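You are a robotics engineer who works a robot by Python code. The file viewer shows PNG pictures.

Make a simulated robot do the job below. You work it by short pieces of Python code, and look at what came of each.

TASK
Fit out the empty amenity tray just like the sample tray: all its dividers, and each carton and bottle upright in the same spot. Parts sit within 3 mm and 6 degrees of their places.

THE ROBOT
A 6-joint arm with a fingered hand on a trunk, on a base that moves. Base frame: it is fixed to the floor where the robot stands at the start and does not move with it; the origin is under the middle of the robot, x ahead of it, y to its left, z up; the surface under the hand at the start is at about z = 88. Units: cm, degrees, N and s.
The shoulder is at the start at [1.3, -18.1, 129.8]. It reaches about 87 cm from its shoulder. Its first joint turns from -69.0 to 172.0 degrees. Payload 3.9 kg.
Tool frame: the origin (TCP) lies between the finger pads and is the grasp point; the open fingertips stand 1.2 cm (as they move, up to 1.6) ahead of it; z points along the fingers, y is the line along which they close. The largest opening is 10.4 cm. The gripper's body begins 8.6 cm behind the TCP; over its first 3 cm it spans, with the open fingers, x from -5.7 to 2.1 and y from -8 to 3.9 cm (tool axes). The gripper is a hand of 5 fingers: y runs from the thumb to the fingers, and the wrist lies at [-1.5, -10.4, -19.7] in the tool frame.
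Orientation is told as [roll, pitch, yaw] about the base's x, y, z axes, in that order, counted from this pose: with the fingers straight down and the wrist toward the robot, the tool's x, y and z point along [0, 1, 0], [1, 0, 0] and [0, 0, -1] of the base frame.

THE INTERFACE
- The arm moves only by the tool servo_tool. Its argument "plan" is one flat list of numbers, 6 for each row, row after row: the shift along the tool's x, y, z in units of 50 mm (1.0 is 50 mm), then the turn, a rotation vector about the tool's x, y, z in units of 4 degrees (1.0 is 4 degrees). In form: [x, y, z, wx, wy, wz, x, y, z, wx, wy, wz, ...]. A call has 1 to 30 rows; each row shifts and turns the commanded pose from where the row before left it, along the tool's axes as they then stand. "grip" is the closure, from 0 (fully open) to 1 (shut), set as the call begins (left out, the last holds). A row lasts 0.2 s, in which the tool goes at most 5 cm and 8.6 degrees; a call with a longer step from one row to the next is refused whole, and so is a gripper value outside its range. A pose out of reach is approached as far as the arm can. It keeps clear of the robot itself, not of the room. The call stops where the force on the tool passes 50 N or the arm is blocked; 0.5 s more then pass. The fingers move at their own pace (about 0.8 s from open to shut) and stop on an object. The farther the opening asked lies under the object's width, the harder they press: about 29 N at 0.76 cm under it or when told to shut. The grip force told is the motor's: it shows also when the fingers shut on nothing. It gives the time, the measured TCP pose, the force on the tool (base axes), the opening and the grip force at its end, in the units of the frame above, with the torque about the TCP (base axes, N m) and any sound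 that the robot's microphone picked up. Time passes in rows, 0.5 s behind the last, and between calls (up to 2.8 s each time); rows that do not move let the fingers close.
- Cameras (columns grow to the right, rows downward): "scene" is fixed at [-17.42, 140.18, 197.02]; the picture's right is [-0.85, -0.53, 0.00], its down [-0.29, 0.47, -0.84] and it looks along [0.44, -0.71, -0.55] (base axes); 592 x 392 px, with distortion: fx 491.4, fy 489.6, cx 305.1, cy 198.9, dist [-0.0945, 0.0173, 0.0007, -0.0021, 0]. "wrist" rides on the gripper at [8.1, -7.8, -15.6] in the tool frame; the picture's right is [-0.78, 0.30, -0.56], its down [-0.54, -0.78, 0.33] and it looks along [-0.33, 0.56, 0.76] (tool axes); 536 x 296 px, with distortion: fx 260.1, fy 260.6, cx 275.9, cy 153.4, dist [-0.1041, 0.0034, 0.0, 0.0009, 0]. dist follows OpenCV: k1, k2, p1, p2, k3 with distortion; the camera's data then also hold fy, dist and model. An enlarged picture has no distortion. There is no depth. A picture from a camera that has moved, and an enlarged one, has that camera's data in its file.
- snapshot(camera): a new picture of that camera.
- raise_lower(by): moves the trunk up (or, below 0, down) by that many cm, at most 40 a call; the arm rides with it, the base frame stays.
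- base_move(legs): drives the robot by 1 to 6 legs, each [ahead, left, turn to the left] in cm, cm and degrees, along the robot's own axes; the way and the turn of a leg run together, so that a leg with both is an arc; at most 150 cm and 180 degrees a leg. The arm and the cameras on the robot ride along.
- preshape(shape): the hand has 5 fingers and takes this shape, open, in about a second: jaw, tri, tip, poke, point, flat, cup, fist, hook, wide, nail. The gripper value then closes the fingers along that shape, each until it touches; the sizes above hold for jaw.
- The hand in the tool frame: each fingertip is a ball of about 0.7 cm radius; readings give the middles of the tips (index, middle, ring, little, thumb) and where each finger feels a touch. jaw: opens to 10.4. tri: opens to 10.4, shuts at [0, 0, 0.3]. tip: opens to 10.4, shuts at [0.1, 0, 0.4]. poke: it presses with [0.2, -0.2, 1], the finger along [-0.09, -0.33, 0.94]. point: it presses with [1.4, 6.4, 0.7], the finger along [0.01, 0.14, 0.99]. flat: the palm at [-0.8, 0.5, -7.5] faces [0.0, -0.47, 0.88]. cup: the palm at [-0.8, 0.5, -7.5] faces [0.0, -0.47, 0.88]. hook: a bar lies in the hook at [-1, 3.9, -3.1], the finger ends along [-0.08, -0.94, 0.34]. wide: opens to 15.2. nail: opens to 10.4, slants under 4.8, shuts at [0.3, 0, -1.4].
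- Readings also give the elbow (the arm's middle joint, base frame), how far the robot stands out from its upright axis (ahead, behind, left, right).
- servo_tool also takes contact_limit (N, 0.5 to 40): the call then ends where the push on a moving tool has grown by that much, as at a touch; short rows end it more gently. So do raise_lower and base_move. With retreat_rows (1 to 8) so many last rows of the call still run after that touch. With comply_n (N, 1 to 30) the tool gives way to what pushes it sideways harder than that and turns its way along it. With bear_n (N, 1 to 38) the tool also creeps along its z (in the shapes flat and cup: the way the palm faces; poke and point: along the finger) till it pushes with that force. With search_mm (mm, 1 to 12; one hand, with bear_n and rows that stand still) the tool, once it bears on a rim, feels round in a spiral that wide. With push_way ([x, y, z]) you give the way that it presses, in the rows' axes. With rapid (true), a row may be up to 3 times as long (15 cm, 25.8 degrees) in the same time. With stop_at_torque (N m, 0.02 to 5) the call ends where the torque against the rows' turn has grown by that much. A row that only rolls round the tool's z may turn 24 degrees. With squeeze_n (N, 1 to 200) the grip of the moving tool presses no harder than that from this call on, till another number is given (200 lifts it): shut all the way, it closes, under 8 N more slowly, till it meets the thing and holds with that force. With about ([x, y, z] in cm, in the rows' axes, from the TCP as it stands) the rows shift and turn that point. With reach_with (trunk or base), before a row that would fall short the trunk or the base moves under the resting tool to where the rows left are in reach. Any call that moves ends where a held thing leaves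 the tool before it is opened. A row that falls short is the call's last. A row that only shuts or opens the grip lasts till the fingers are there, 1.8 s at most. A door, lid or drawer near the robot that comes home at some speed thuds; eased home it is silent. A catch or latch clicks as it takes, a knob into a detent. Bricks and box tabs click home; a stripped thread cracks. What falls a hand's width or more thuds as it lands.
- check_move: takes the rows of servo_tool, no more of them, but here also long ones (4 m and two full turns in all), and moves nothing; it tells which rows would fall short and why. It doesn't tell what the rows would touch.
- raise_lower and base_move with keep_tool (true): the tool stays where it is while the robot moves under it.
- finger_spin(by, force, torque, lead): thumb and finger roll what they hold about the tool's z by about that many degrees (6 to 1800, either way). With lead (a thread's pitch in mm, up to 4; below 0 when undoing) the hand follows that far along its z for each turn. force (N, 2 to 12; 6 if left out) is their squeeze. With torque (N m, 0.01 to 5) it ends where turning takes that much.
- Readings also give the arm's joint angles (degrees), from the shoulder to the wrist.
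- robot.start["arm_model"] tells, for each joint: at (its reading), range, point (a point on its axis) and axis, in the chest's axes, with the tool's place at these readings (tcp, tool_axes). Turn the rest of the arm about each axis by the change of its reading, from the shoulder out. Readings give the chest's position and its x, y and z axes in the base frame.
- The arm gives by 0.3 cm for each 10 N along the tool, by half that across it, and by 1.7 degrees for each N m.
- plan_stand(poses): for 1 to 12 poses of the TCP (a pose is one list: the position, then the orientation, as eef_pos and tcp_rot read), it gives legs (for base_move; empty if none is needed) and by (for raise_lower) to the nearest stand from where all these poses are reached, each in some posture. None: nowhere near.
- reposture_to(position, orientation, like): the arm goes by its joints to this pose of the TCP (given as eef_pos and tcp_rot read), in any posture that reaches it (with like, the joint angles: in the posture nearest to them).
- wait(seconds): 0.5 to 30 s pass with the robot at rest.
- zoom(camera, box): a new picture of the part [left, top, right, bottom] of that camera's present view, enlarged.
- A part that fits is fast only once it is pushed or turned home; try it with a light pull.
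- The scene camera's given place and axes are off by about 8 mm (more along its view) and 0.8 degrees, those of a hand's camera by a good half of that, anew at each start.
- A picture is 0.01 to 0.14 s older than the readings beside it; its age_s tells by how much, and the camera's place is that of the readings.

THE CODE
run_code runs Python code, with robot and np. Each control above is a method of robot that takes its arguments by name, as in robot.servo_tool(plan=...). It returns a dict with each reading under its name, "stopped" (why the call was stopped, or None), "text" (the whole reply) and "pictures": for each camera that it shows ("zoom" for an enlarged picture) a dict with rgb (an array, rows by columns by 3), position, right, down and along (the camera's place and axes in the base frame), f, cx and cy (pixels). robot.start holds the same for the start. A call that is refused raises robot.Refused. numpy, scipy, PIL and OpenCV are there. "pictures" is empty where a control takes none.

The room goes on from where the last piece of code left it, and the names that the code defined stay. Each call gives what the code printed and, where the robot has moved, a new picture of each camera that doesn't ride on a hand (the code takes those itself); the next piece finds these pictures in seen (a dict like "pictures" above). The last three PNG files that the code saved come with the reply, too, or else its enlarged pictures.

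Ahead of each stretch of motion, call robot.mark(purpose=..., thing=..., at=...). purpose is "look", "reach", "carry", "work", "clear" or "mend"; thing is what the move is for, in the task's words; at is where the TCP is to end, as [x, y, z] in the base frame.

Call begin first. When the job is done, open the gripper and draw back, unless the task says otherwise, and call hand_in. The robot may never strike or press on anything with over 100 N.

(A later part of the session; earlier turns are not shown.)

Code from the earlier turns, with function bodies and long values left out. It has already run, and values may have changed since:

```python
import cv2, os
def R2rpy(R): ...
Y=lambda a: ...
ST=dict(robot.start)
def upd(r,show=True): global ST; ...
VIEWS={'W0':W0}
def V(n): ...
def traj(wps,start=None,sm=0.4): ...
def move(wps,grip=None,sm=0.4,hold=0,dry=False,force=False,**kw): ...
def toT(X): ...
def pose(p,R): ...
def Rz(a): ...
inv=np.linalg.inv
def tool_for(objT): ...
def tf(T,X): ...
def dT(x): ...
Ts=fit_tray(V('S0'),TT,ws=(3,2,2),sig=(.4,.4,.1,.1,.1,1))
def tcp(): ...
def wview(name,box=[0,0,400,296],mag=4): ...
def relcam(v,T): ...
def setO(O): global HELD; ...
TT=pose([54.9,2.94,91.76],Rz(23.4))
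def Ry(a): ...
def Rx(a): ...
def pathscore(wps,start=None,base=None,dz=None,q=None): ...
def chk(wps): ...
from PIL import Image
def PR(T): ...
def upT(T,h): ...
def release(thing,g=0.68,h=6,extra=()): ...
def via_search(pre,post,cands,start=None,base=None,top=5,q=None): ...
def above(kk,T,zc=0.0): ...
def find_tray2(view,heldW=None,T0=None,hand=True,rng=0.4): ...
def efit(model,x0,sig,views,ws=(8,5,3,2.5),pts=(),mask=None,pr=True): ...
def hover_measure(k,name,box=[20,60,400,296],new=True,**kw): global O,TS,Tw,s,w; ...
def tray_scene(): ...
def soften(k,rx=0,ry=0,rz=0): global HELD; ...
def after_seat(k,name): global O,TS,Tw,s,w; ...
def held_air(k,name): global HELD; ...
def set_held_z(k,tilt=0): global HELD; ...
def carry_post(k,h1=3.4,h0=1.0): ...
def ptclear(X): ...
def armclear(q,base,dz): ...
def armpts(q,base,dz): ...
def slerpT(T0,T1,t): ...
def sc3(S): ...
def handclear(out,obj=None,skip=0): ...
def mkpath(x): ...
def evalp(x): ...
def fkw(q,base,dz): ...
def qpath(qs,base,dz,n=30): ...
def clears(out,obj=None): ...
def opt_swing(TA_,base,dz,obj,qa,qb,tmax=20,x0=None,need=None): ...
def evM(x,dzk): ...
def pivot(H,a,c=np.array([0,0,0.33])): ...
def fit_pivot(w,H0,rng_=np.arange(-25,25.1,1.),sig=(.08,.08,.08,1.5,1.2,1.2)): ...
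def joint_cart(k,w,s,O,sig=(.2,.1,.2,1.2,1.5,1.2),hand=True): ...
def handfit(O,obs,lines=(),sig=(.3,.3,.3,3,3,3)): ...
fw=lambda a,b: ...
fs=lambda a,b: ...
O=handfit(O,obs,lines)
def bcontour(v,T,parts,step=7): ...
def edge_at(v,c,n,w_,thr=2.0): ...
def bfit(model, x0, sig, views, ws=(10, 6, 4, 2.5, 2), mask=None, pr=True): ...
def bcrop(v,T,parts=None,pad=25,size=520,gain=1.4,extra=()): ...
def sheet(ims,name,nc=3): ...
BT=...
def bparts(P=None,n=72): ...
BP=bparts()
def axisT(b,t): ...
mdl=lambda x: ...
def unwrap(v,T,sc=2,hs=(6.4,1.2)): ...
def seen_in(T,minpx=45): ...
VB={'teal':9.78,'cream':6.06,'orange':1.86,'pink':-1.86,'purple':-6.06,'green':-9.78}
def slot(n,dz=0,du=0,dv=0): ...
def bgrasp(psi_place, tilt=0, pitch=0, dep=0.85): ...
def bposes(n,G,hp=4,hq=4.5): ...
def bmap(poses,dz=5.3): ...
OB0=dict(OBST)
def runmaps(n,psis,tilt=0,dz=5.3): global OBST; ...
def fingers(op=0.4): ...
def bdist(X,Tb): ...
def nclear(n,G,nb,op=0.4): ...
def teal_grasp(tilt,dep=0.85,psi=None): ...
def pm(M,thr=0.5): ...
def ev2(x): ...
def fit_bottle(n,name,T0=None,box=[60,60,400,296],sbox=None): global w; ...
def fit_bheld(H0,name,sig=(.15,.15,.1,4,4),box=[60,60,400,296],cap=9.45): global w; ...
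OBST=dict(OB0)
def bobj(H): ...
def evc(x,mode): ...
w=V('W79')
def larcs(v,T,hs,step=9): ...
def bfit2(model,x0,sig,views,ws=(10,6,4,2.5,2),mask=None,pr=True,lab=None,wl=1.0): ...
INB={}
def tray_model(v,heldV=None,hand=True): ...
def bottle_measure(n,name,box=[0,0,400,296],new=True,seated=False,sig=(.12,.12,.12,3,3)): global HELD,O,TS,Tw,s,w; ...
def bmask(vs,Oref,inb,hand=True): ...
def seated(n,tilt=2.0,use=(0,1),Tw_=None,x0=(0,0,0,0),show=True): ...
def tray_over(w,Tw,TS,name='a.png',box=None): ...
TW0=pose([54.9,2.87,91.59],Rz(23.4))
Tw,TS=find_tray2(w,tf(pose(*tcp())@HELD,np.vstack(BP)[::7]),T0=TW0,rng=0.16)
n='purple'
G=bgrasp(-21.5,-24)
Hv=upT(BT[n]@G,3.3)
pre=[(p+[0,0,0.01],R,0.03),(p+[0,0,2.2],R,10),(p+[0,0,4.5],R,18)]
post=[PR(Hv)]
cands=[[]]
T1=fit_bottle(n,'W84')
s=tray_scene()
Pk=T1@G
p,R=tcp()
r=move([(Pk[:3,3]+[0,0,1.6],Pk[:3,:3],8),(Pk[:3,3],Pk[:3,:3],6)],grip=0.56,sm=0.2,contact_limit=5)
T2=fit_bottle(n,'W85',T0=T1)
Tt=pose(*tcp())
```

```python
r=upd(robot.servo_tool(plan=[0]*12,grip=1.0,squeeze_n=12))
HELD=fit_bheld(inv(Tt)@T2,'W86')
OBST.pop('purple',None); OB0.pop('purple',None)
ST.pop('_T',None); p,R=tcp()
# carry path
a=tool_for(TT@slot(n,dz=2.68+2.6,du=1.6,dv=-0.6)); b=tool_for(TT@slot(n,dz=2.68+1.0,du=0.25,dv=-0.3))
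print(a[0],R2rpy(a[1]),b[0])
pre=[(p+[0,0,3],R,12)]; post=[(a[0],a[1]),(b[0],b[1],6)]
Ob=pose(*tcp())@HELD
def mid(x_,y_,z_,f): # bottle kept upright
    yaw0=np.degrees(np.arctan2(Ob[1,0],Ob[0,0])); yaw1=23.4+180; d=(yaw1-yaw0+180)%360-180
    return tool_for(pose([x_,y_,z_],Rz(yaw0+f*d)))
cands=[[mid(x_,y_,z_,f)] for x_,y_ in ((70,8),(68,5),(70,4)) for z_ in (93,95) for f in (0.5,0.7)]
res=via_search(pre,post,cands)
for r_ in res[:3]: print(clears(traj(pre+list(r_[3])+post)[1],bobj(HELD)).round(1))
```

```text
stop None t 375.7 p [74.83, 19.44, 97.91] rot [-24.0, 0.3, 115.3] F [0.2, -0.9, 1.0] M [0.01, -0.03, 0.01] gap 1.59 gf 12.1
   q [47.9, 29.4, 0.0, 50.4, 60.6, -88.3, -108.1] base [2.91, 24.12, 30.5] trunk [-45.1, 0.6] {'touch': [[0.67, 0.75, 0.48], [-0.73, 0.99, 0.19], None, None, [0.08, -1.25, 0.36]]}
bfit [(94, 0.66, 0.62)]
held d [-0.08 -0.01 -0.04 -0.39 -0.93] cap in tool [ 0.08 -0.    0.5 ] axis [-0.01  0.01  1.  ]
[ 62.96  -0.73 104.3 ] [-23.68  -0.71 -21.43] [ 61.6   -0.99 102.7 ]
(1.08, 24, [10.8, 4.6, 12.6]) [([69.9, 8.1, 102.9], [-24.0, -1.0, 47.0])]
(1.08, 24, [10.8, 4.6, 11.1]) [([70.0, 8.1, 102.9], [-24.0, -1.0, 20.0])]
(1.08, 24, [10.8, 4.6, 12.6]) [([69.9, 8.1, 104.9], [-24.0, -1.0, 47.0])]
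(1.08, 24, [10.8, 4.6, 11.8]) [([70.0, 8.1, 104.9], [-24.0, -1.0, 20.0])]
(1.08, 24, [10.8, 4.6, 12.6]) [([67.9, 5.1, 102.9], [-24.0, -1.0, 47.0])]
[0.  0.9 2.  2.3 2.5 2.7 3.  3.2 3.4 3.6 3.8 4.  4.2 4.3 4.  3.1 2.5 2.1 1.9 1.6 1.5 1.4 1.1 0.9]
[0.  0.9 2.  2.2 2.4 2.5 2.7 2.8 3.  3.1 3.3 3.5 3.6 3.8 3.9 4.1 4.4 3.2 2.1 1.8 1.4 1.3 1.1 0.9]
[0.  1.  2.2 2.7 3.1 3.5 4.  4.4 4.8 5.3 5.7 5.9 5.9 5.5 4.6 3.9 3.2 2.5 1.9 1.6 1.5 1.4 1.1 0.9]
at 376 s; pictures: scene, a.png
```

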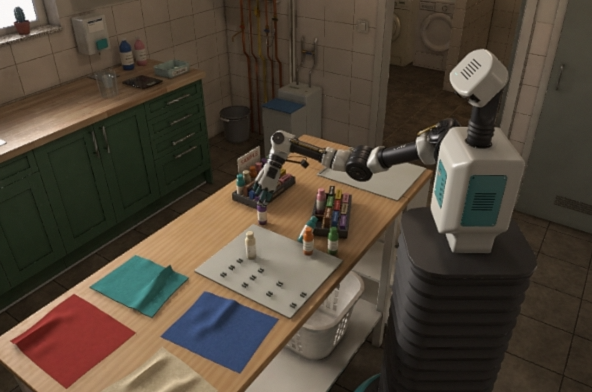

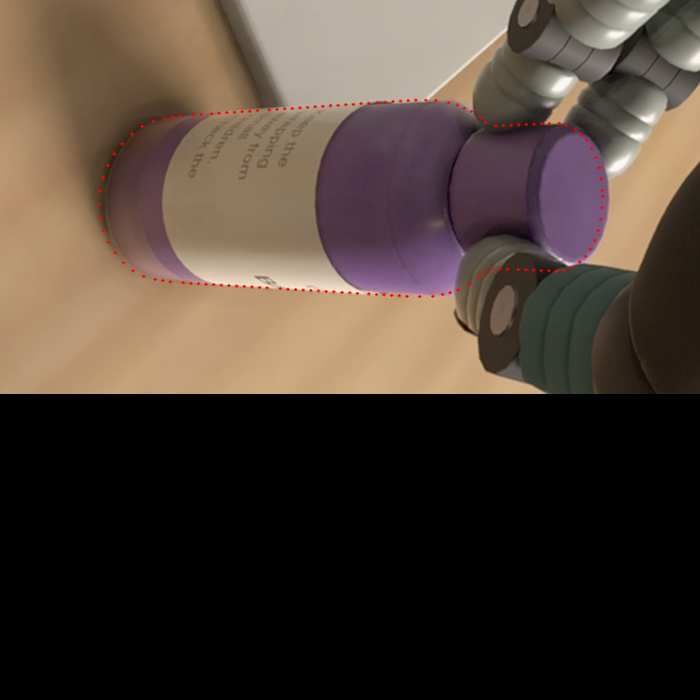

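```python
a=tool_for(TT@slot(n,dz=2.68+1.8,du=3.9,dv=-0.5))
wps=[(p+[0,0,3],R,12),mid(70.5,8,93,0.6),(a[0],a[1])]
print(chk(wps),pathscore(wps),clears(traj(wps)[1],bobj(HELD)).round(1))
robot.mark(purpose="carry",thing="purple bottle",at=list(map(float,tool_for(TT@slot(n))[0])))
r=move(wps)
def bottle_measure(n,name,box=[0,0,400,296],new=True,sig=(.12,.12,.12,3,3),T0=None,rng=0.24,use=(0,1)):
    global w,s,Tw,O,TS,HELD
    if new: wview(name,box); w=V(name); s=tray_scene()
    Tt=pose(*tcp()); Tw,TS=find_tray2(w,tf(Tt@HELD,np.vstack(BP)[::7]),T0=TW0 if T0 is None else T0,rng=rng); O0=inv(Tw)@Tt@HELD
    vs=[relcam(w,Tw),relcam(s,Ts)]; vs[0]['wr']=True; vs[1]['step']=4; vs[1]['wsc']=0.5; C=pose([0,0,9.45],np.eye(3)); mk=lambda x:O0@C@dT(np.r_[x,0])@inv(C)
    mask=bmask(vs,O0,list(INB.values()))
    x=bfit2(lambda x:[mk(x)]*len(use),np.zeros(5),sig,[vs[i] for i in use],ws=(16,10,6,4,2.5,2),mask=mask); O=mk(x); c0=np.array([4.25,VB[n],0])
    print('dx',x.round(2),'| bottom',(O[:3,3]-c0).round(2),'cap',(tf(O,[0,0,9.45])-c0).round(2),'tilt',round(np.degrees(np.arccos(O[2,2])),1),'label',round(np.degrees(np.arctan2(O[1,0],O[0,0]))%360-180,1)); setO(O); print('cap in tool',tf(HELD,[0,0,9.45]).round(2))
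    ex=[(tf(inv(O),a),tf(inv(O),b),(0,255,0)) for a,b in TS]
    sheet([bcrop(vs[0],O,BP,pad=220,size=800,extra=ex),bcrop(vs[1],O,BP,pad=40,size=800)],'a.png',2)
bottle_measure(n,'W87'); tray_over(w,Tw,TS,'b.png',box=[0,600,1600,1575])
```

```text
every row is in reach (array([13.5,  4.6, 11. ]), 22) [0.  0.9 2.  2.3 2.4 2.6 2.8 3.  3.2 3.4 3.5 3.7 3.9 4.  4.1 4.2 4.1 3.1 2.2 1.6 1.6 1.7]
rows 22 min margin 14 at 21, max dq 10, lowest elbow [ 30.79  -0.75 108.68] end q [  17.   32.   96.  -11. -101.   34.]
stop None t 380.6 p [65.12, 0.6, 103.65] rot [-23.7, -0.6, -21.4] F [-0.3, -0.1, -0.8] M [0.01, -0.05, -0.01] gap 1.52 gf 11.9
   q [18.0, 30.1, 0.0, 96.8, -13.3, -102.6, 32.9] base [2.91, 24.12, 30.5] trunk [-45.1, 0.6] {'touch': [[0.61, 0.82, 0.54], [-0.64, 1.06, 0.17], None, None, [-0.17, -1.18, 0.29]]}
   err [0.09 0.33 0.15] [0.02 0.11 0.03]
tray moved by (u,v,yaw) [0.   0.04 0.01]
tray 3.99 [54.84  2.77 91.54] [-0.13 -0.1  23.46] 17
bfit [(116, 0.87, 0.62), (101, 0.33, 0.96)]
dx [ 0.09  0.17 -0.03  0.28 -1.37] | bottom [ 3.65 -0.46  2.04] cap [ 3.91 -0.45 11.49] tilt 1.6 label -0.0
cap in tool [-0.08  0.05  0.6 ]
at 381 s; pictures: scene, a.png, b.png
```

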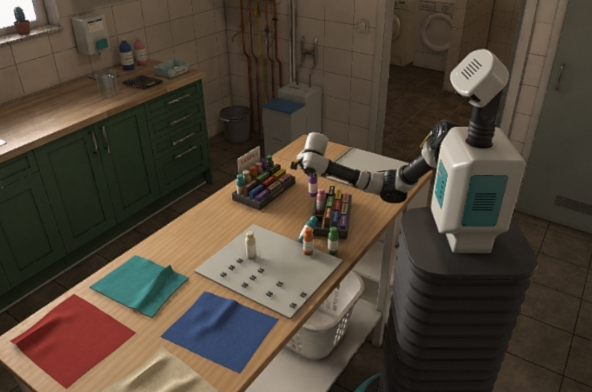

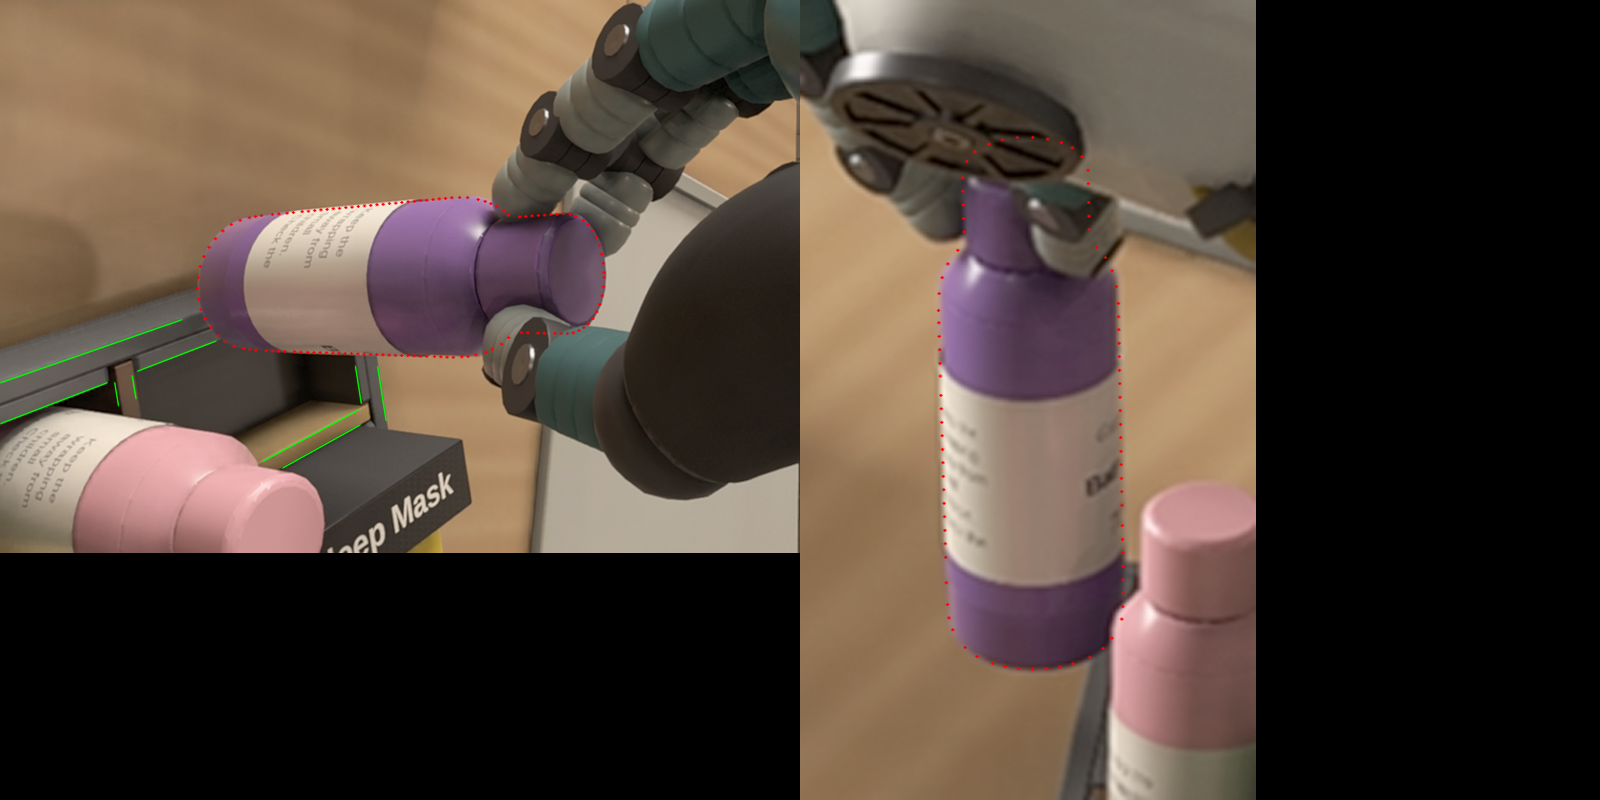

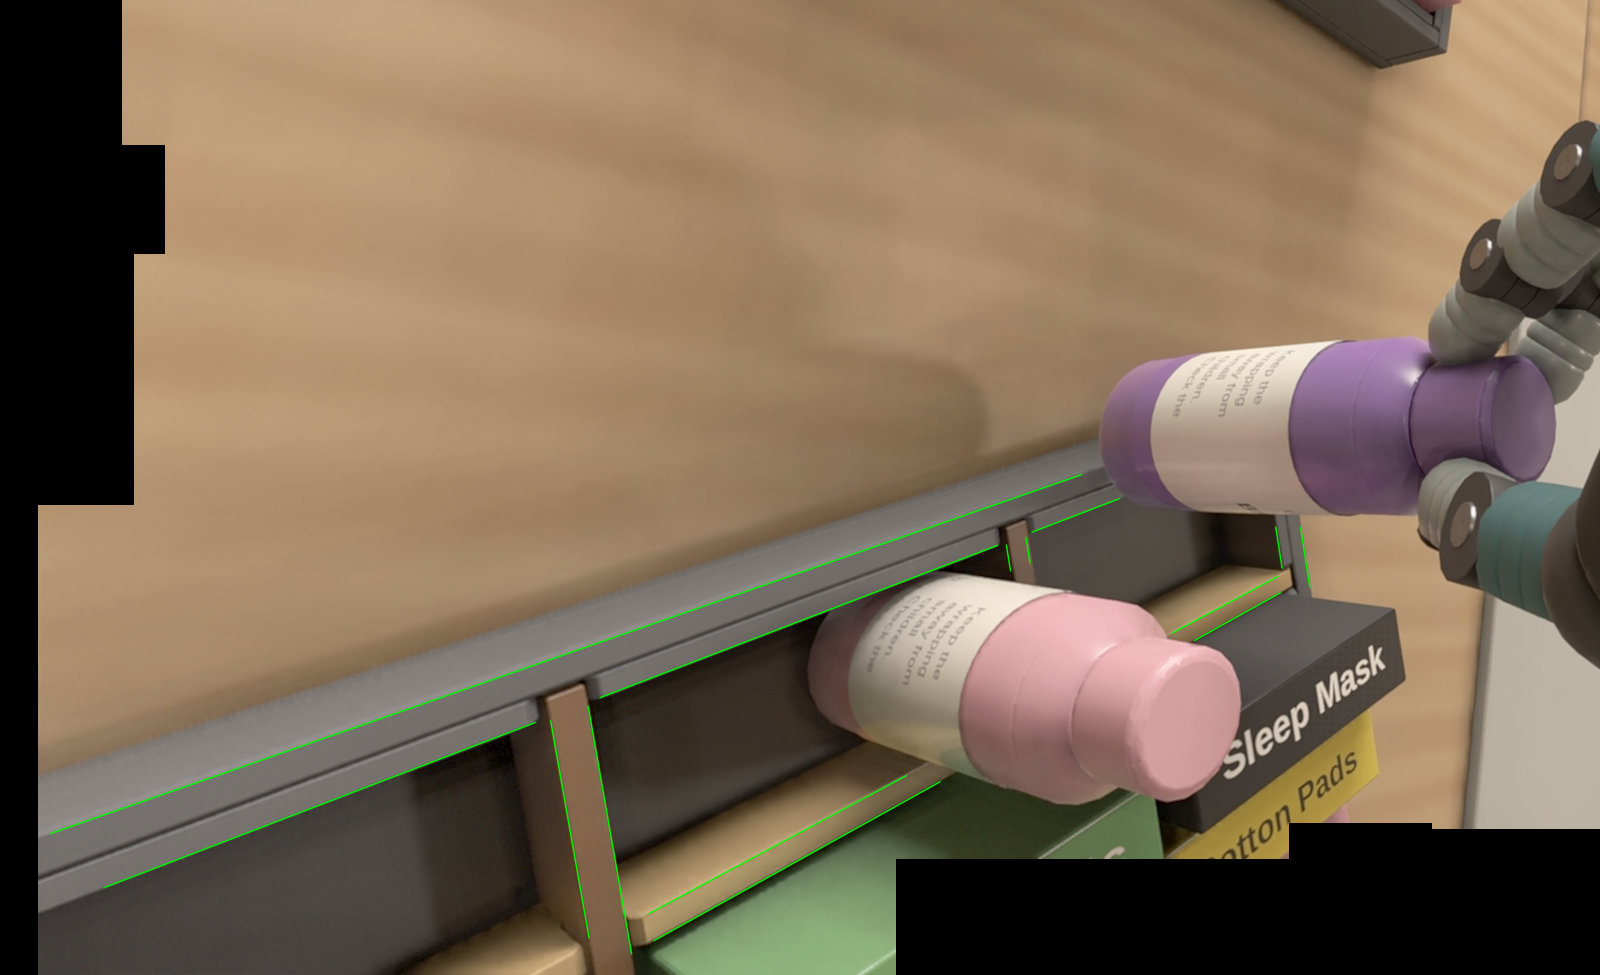

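```python
_=seated('pink',tilt=0.01,show=False)
a=tool_for(Tw@slot(n,dz=2.68+1.3,du=0.5,dv=-0.45)); b=tool_for(Tw@slot(n,dz=2.68+0.55,du=0.03,dv=-0.4))
r=move([(a[0],a[1],7),(b[0],b[1],3)],sm=0.2,contact_limit=4)
bottle_measure(n,'W88')
```

```text
bfit [(124, 0.9, 0.58)]
wrist foot [-0.11 -0.15] cap [-0.11 -0.15]
bfit [(99, 0.5, 0.93)]
scene foot [-0.09 -0.18] cap [-0.09 -0.18]
rows 5 min margin 12 at 2, max dq 4, lowest elbow [ 30.9   -0.84 108.79] end q [   6.   37.  106.   -6. -102.   42.]
stop None t 383.6 p [61.48, -1.17, 102.03] rot [-22.5, -1.4, -21.4] F [-0.4, 0.3, -1.2] M [-0.01, 0.02, 0.01] gap 1.45 gf 11.9
   q [7.1, 35.6, 0.0, 106.3, -7.4, -103.1, 40.9] base [2.91, 24.12, 30.5] trunk [-45.1, 0.6] {'touch': [[0.57, 0.81, 0.44], [-0.72, 0.93, 0.26], None, None, [-0.09, -1.35, 0.29]]}
   err [ 0.12 -0.04 -0.05] [ 0.13  0.22 -0.01]
tray moved by (u,v,yaw) [0.   0.04 0.01]
tray 3.91 [54.86  2.87 91.62] [ 0.03 -0.07 23.42] 20
bfit [(85, 0.71, 0.62), (65, 0.58, 0.83)]
dx [ 0.03  0.05 -0.09  0.36  0.34] | bottom [-0.04 -0.69  0.54] cap [-0.08 -0.64  9.99] tilt 0.4 label 0.0
cap in tool [-0.1   0.06  0.7 ]
at 384 s; pictures: scene, a.png
```

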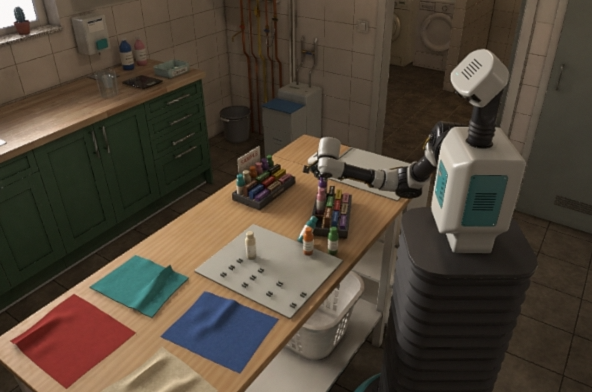

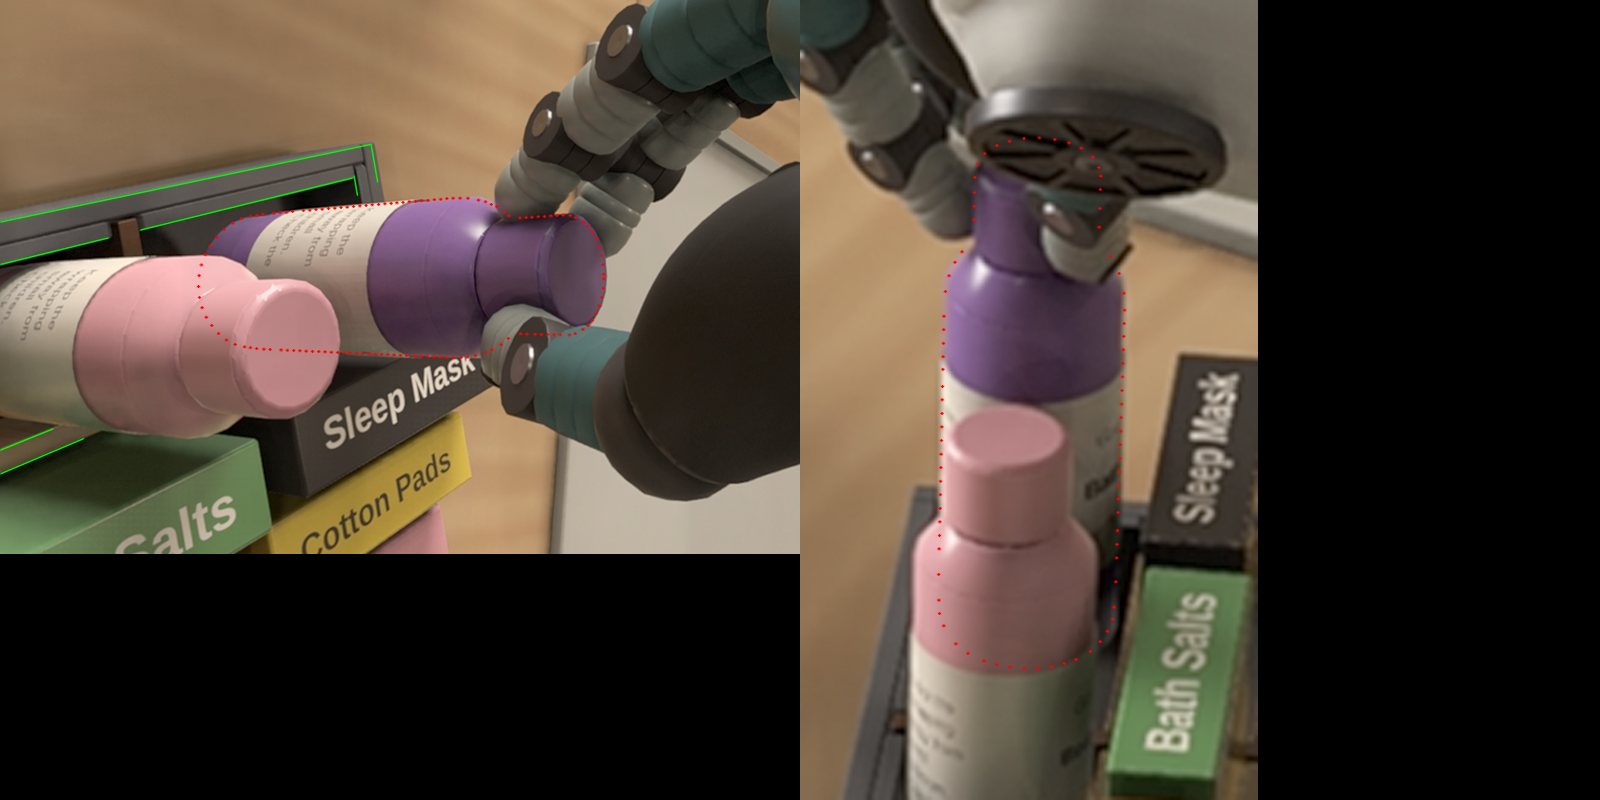

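```python
a=tool_for(Tw@slot(n,dz=2.2,du=0.0,dv=-0.5)); b=tool_for(Tw@slot(n,dz=0.65,du=0.02,dv=0.0))
print(tcp()[0],a[0],b[0])
r=move([(a[0],a[1],3),(b[0],b[1],3)],sm=0.2,contact_limit=3)
bottle_measure(n,'W89')
```

```text
[ 61.4   -1.27 102.22] [ 61.42  -1.11 101.2 ] [61.24 -0.64 99.65]
rows 6 min margin 13 at 0, max dq 2, lowest elbow [ 27.23  -3.85 107.9 ] end q [  5.  34. 104.  -8. -99.  42.]
stop None t 385.3 p [61.3, -0.57, 99.48] rot [-22.5, -1.4, -21.4] F [-0.2, -0.2, -0.3] M [0.0, -0.04, -0.01] gap 1.44 gf 12.4
   q [6.3, 32.0, 0.0, 103.8, -11.0, -99.8, 40.9] base [2.91, 24.12, 30.5] trunk [-45.1, 0.6] {'touch': [[0.64, 0.75, 0.53], [-0.75, 1.06, 0.25], None, None, [-0.01, -1.18, 0.25]]}
   err [ 0.06  0.07 -0.17] [-0.21 -0.32  0.03]
tray moved by (u,v,yaw) [0.   0.03 0.02]
tray 3.93 [54.98  2.98 91.62] [ 0.05 -0.08 23.38] 18
bfit [(50, 0.74, 0.72), (45, 0.52, 0.93)]
dx [-0.02  0.01 -0.06  1.73 -0.33] | bottom [ 0.08 -0.24 -2.13] cap [0.1  0.09 7.31] tilt 2.0 label 0.0
cap in tool [-0.07  0.08  0.76]
at 385 s; pictures: scene, a.png
```

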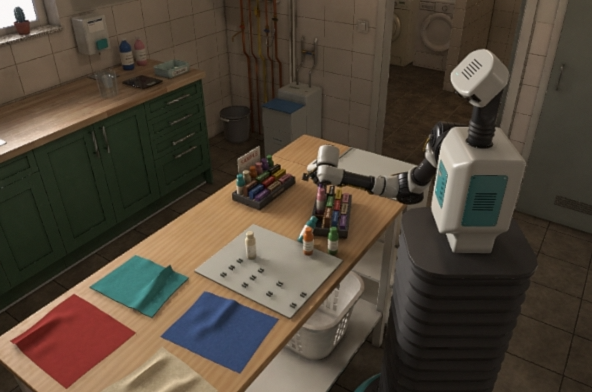

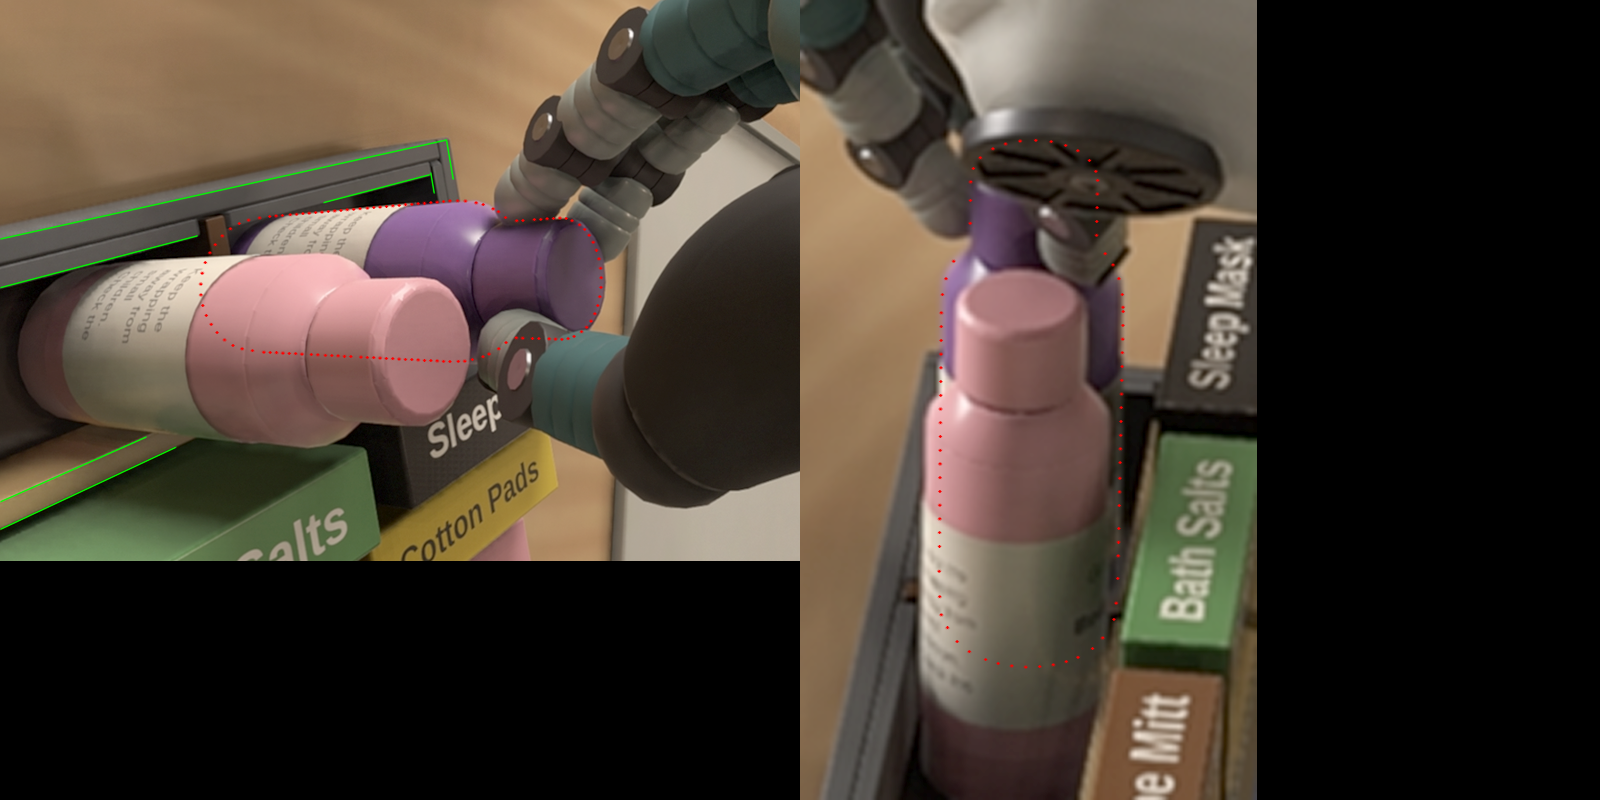

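```python
def cmpw(names,box,k=1.5,out='a.png'):
    ims=[]
    for nm in names:
        im=VIEWS[nm]['rgb'][box[1]:box[3],box[0]:box[2]]; im=(255*(im/255.)**(1/1.5)).astype(np.uint8); im=cv2.resize(im,None,fx=k,fy=k,interpolation=cv2.INTER_CUBIC); ims.append(im)
    Image.fromarray(np.vstack(ims)).save(out)
cmpw(['W87','W88','W89'],[1080,900,1620,1130],2)
def shift(a,b,box):
    A=cv2.cvtColor(VIEWS[a]['rgb'],cv2.COLOR_RGB2GRAY).astype(np.float32); B=cv2.cvtColor(VIEWS[b]['rgb'],cv2.COLOR_RGB2GRAY).astype(np.float32)
    t=A[box[1]:box[3],box[0]:box[2]]; m=12; c=cv2.matchTemplate(B[box[1]-m:box[3]+m,box[0]-m:box[2]+m],t,cv2.TM_CCOEFF_NORMED); j,i=np.unravel_index(c.argmax(),c.shape)
    sub=lambda v:0.5*(v[0]-v[2])/(v[0]-2*v[1]+v[2]) if len(v)==3 else 0
    return round(i-m+sub(c[j,i-1:i+2]),1),round(j-m+sub(c[j-1:j+2,i]),1),round(float(c.max()),2)
for b_ in ([1190,955,1260,985],[1280,950,1340,990],[1400,975,1530,1040]): print(shift('W87','W88',b_),shift('W87','W89',b_))
```

```text
(np.float64(0.9), np.float64(-1.2), 0.92) (np.float64(1.1), np.float64(-0.9), 0.7)
(np.float64(0.1), np.float64(-0.8), 0.99) (np.float64(-2.2), np.float64(1.7), 0.99)
(np.float64(-1.2), np.float64(-0.4), 0.99) (np.float64(-1.9), np.float64(1.0), 0.98)
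at 385 s; pictures: a.png
```

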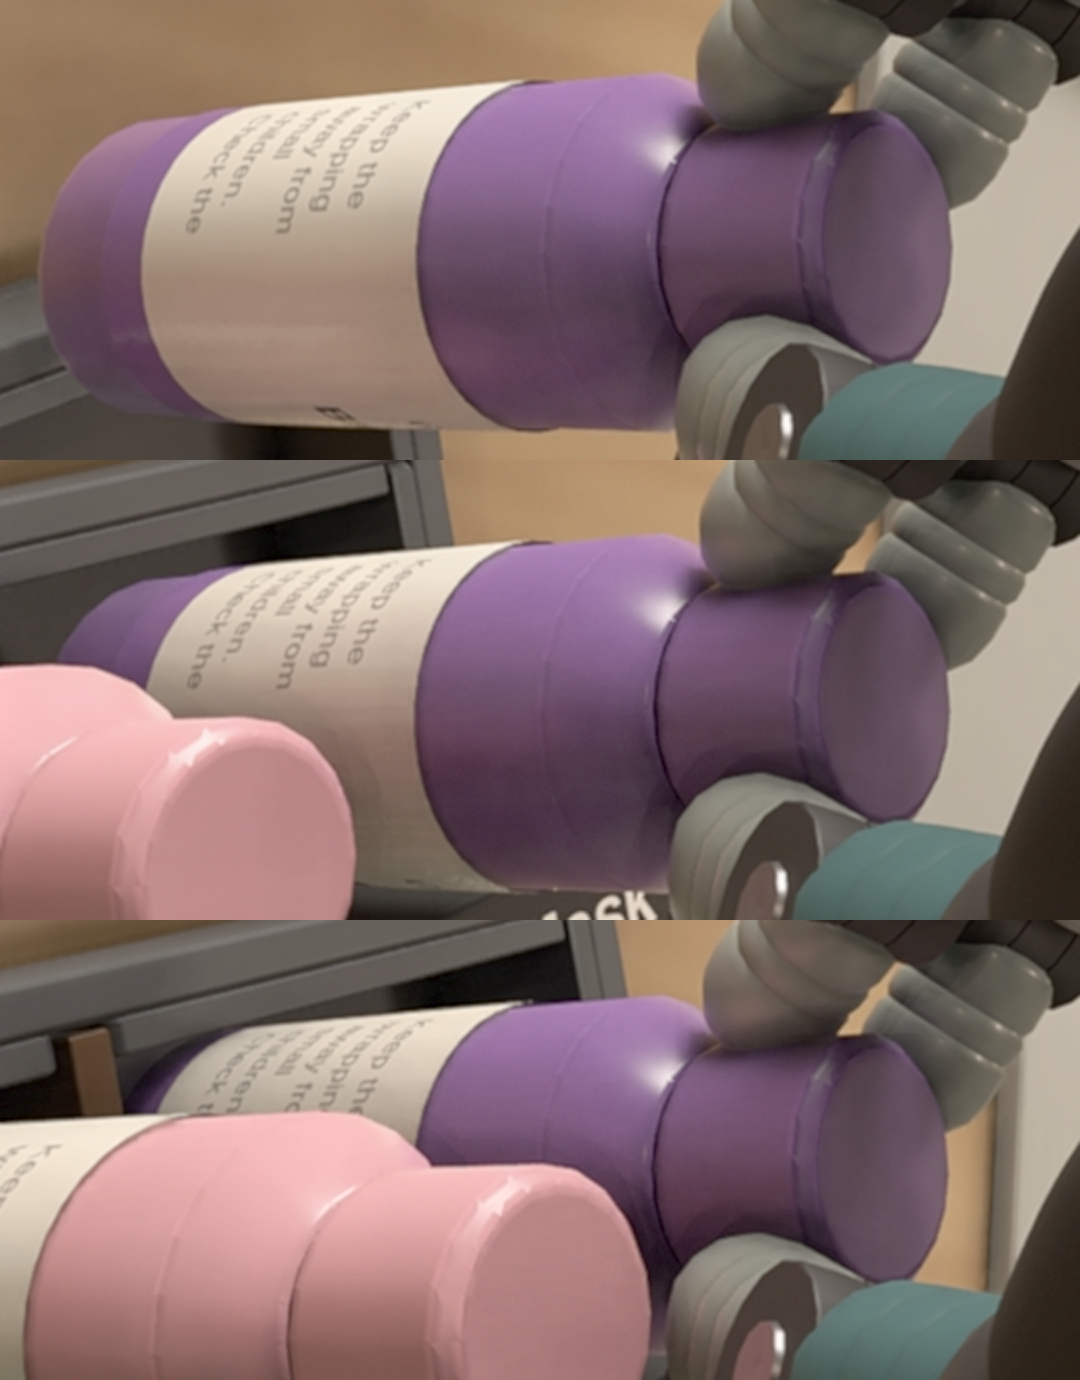

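```python
p,R=tcp(); vv=TT[:3,1]; uu=TT[:3,0]
r=move([(p+0.08*vv-0.04*uu+[0,0,-0.4],R,1.5),(p+0.08*vv-0.04*uu+[0,0,-1.2],R,1.3)],sm=0.2,contact_limit=2.0)
bottle_measure(n,'W90',sig=(.12,.12,.12,.5,.5)); _=seated(n,tilt=0.7); _p=seated('pink',tilt=0.01,show=False)
```

```text
rows 6 min margin 16 at 0, max dq 1, lowest elbow [ 26.74  -3.13 107.32] end q [  5.  32. 102. -11. -97.  42.]
stop stopped in row 4: the force on the tool changed by as much as was asked; the commanded pose now lies on the row's line, as far along as the tool got t 386.7 p [61.25, -0.41, 98.95] rot [-22.5, -1.4, -21.4] F [-0.2, -0.2, -0.6] M [0.0, 0.02, 0.0] gap 1.44 gf 12.2
   q [5.9, 31.6, 0.0, 103.3, -11.3, -99.1, 41.1] base [2.91, 24.12, 30.5] trunk [-45.1, 0.6] {'touch': [[0.65, 0.79, 0.53], [-0.66, 0.98, 0.27], None, None, [-0.03, -1.26, 0.3]]}
   err [-0.05 -0.06  0.55] [-0.04  0.01  0.03]
tray moved by (u,v,yaw) [0.   0.04 0.02]
tray 3.98 [54.83  2.9  91.57] [ 0.01 -0.12 23.38] 19
bfit [(49, 0.61, 0.67), (42, 0.58, 0.93)]
dx [ 0.    0.03  0.02 -0.02 -0.39] | bottom [-0.02 -0.21 -2.66] cap [0.06 0.1  6.78] tilt 2.0 label 0.0
cap in tool [-0.1   0.1   0.75]
bfit [(49, 0.57, 0.71)]
wrist foot [-0.   -0.01] cap [0.05 0.04]
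bfit [(45, 0.53, 0.89)]
scene foot [-0.   -0.04] cap [ 0.05 -0.04]
bfit [(137, 0.93, 0.65)]
wrist foot [-0.1  -0.14] cap [-0.1  -0.14]
bfit [(97, 0.5, 0.96)]
scene foot [-0.09 -0.19] cap [-0.09 -0.19]
at 387 s; pictures: scene, a.png
```

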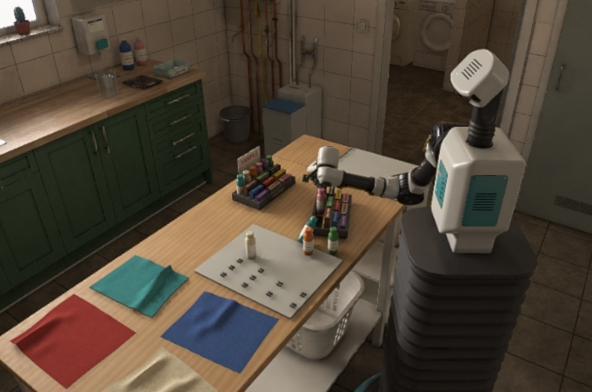

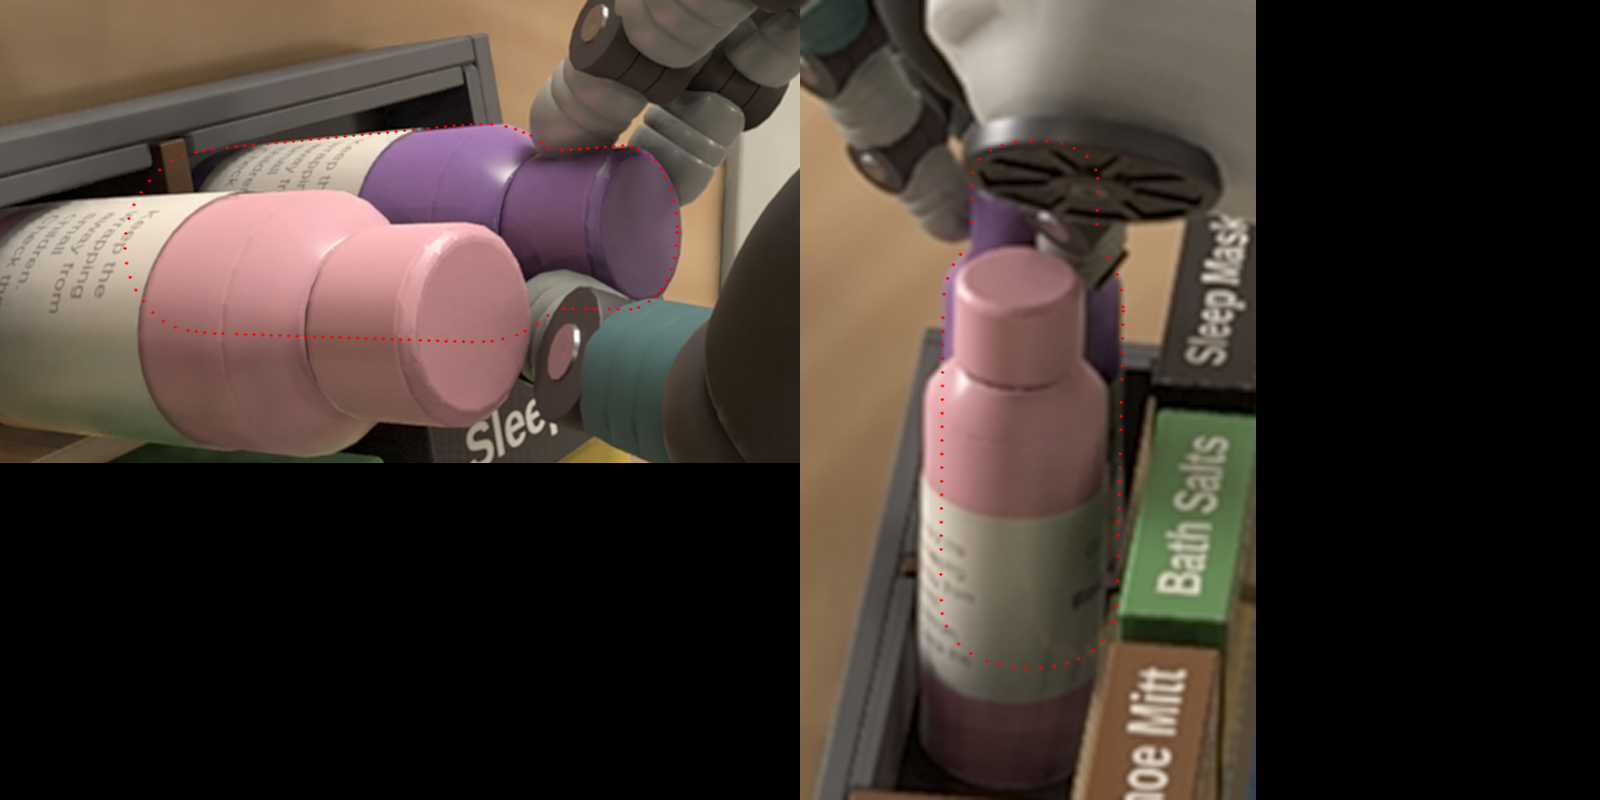

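```python
INB['purple']=slot('purple',0,0,-0.03); OBST['purple_in']=tf(TT@INB['purple'],[0,0,10.48])
n='green'; G=bgrasp(-14,-24); ST.pop('_T',None); p,R=tcp()
Hv=upT(BT[n]@G,3.3); print(Hv[:3,3],R2rpy(Hv[:3,:3]))
pre=[(p+[0,0,0.01],R,0.03),(p+[0,0,2.2],R,10),(p+[0,0,4.5],R,18)]; post=[PR(Hv)]
cands=[]
for x_,y_ in ((53,10),(56,12),(50,6),(57,16)):
  for z_ in (104,107):
    for tl in (-24,-12,0):
      for pt in (0,-12,12):
        cands.append([(np.array([x_,y_,z_]),Y(68)@Rx(pt)@Ry(tl))])
res=via_search(pre,post,cands)
print(clears(traj(pre+list(res[0][3])+post)[1]).round(1))
```

```text
[ 44.16  20.87 101.37] [-24.    0.  157.6]
(1.1, 30, [11.4, 4.4, 11.0]) [([57, 16, 104], [0.0, 12.0, 68.0])]
(1.02, 30, [11.6, 4.1, 11.0]) [([57, 16, 104], [-12.0, 12.0, 68.0])]
(1.0, 30, [11.2, 4.0, 11.0]) [([57, 16, 107], [0.0, 12.0, 68.0])]
(0.9, 30, [11.4, 3.6, 11.0]) [([57, 16, 107], [-12.0, 12.0, 68.0])]
(0.8, 30, [11.8, 3.2, 11.0]) [([57, 16, 104], [-24.0, 12.0, 68.0])]
[0.  0.  0.3 1.6 2.7 3.  3.2 3.5 3.9 4.6 5.5 6.3 6.7 6.3 6.3 6.4 6.5 6.5 6.3 6.  5.5 5.  4.  3.1 2.3 1.7 1.5 1.5 1.7 1.9]
at 387 s; pictures: none, as the robot has not moved
```

```python
cands=[[(np.array([x_,y_,104.5]),Y(ya)@Rx(pt)@Ry(tl))] for x_,y_ in ((57,16),(59,18),(58,14)) for ya in (60,80) for tl in (-8,4) for pt in (12,)]
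res=via_search(pre,post,cands,top=3); via=list(res[0][3])
g_=OBST.pop('green'); print('hand at pick',handclear([PR(BT[n]@G),PR(Hv)])); OBST['green']=g_
r=release('purple bottle',g=0.70,h=4.5)
s=tray_scene(); _=seated('purple',tilt=0.01,use=(1,),show=False)
robot.mark(purpose="reach",thing="green bottle",at=list(map(float,(BT[n]@G)[:3,3])))
c_=chk(via+[PR(Hv)]); print(c_)
if c_.startswith('every'):
    r=move(via+[PR(Hv)],grip=0.56)
    T1=fit_bottle(n,'W91')
    s=tray_scene(); _=seated('purple',tilt=0.01,use=(1,),show=False); _=seated('pink',tilt=0.01,use=(1,),show=False); Image.fromarray(s['rgb']).save('b.png')
```

```text
(1.17, 30, [11.7, 5.3, 11.0]) [([59.0, 18.0, 104.5], [-8.0, 12.0, 80.0])]
(1.14, 30, [11.4, 5.0, 11.0]) [([59.0, 18.0, 104.5], [-8.0, 12.0, 60.0])]
(1.13, 31, [11.3, 5.4, 11.0]) [([59.0, 18.0, 104.5], [4.0, 12.0, 60.0])]
hand at pick 5.550459794846466
rows 6 min margin 10 at 5, max dq 2, lowest elbow [ 26.9   -3.34 107.49] end q [   8.   36.  107.   -7. -105.   40.]
stop None t 389.0 p [61.36, -0.47, 103.65] rot [-22.5, -1.4, -21.3] F [0.1, -0.3, -0.4] M [0.01, -0.01, 0.0] gap 3.18 gf 0.0
   q [9.0, 35.1, 0.0, 107.8, -7.9, -105.9, 39.2] base [2.91, 24.12, 30.5] trunk [-45.1, 0.6] {}
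   err [ 0.11 -0.06  0.2 ] [ 0.  -0.   0.1]
tray moved by (u,v,yaw) [0.   0.03 0.  ]
bfit [(53, 0.34, 0.94)]
scene foot [ 0.01 -0.02] cap [ 0.01 -0.02]
every row is in reach
rows 27 min margin 11 at 0, max dq 7, lowest elbow [ 28.72  -4.35 108.99] end q [  1.  51. 123.  97. -94. -99.]
stop None t 394.9 p [44.05, 20.82, 101.19] rot [-24.2, -0.1, 157.0] F [-0.8, -0.1, 0.4] M [0.02, 0.03, 0.02] gap 4.4 gf 0.1
   q [1.9, 49.1, 0.0, 124.2, 95.7, -94.7, -96.9] base [2.91, 24.12, 30.5] trunk [-45.1, 0.6] {}
   err [-0.11 -0.05 -0.18] [ 0.22  0.02 -0.6 ]
bfit [(117, 0.58, 0.74)]
wrist: d [-0.22 -0.1  -0.1 ] at [44.03 20.89 88.02] pic-eef [ 0.14 -0.01 -0.01]
tray moved by (u,v,yaw) [ 0.    0.04 -0.04]
bfit [(52, 0.36, 0.94)]
scene foot [ 0.01 -0.02] cap [ 0.01 -0.02]
bfit [(99, 0.58, 0.94)]
scene foot [-0.09 -0.19] cap [-0.09 -0.19]
at 395 s; pictures: scene, a.png, b.png
```

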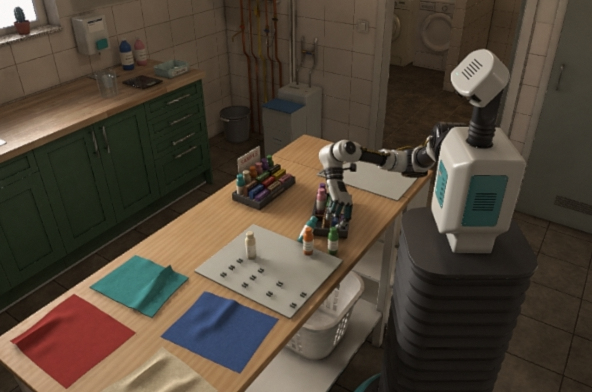

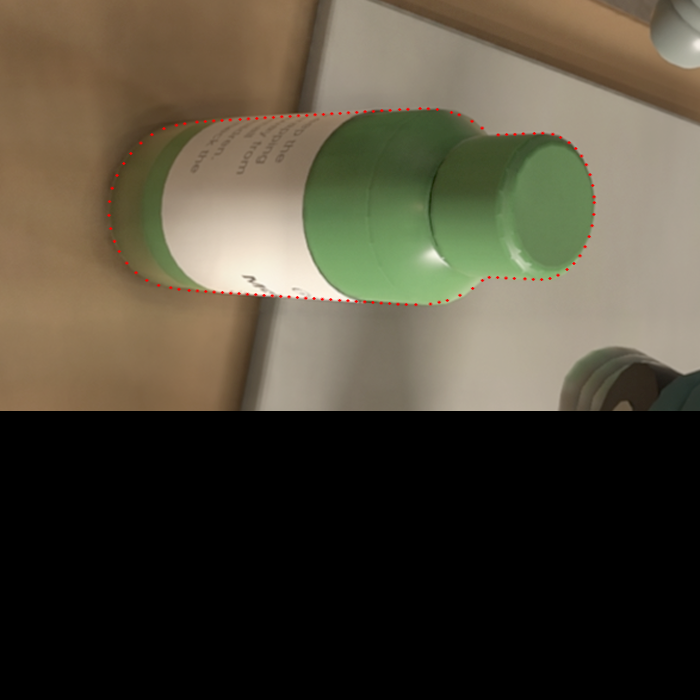

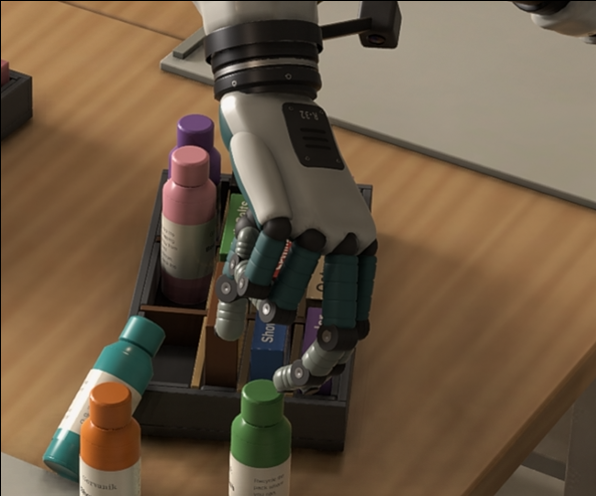

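```python
Pk=T1@G; p,R=tcp()
r=move([(Pk[:3,3]+[0,0,1.6],Pk[:3,:3],8),(Pk[:3,3],Pk[:3,:3],6)],grip=0.56,sm=0.2,contact_limit=5)
T2=fit_bottle(n,'W92',T0=T1); Tt=pose(*tcp()); cc=tf(inv(Tt)@T2,[0,0,9.63]); print('cap in tool',cc.round(2))
if abs(cc[0])<0.25 and abs(cc[1])<0.3 and abs(cc[2]-0.35)<0.25:
    r=upd(robot.servo_tool(plan=[0]*12,grip=1.0,squeeze_n=12))
    HELD=fit_bheld(inv(Tt)@T2,'W93')
```

```text
rows 4 min margin 20 at 3, max dq 2, lowest elbow [ 27.37  -9.83 111.82] end q [  -1.   46.  121.   91.  -95. -102.]
stop None t 396.6 p [43.75, 20.83, 98.22] rot [-23.9, 0.1, 158.2] F [-0.5, 0.2, -0.5] M [0.0, 0.0, 0.0] gap 4.4 gf 0.1
   q [0.3, 43.9, 0.0, 121.7, 90.5, -97.5, -101.2] base [2.91, 24.12, 30.5] trunk [-45.1, 0.6] {}
   err [-0.18  0.06  0.25] [-0.13 -0.06  0.6 ]
bfit [(130, 0.84, 0.75)]
wrist: d [-0.05  0.08  0.11] at [43.98 20.97 88.14] pic-eef [ 0.12 -0.05  0.  ]
cap in tool [-0.01 -0.04  0.51]
stop None t 398.4 p [43.76, 20.81, 98.23] rot [-23.9, 0.1, 158.1] F [0.6, -0.4, 0.3] M [0.01, -0.01, 0.0] gap 1.63 gf 10.8
   q [0.4, 43.9, 0.0, 121.7, 90.4, -97.5, -101.1] base [2.91, 24.12, 30.5] trunk [-45.1, 0.6] {'touch': [[0.57, 1.01, 0.44], [-0.75, 1.12, 0.39], None, None, [0.02, -1.03, 0.34]]}
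bfit [(95, 0.72, 0.67)]
held d [-0.04  0.11  0.12 -1.09 -0.06] cap in tool [-0.04  0.07  0.59] axis [-0.01  0.02  1.  ]
at 398 s; pictures: scene, a.png
```

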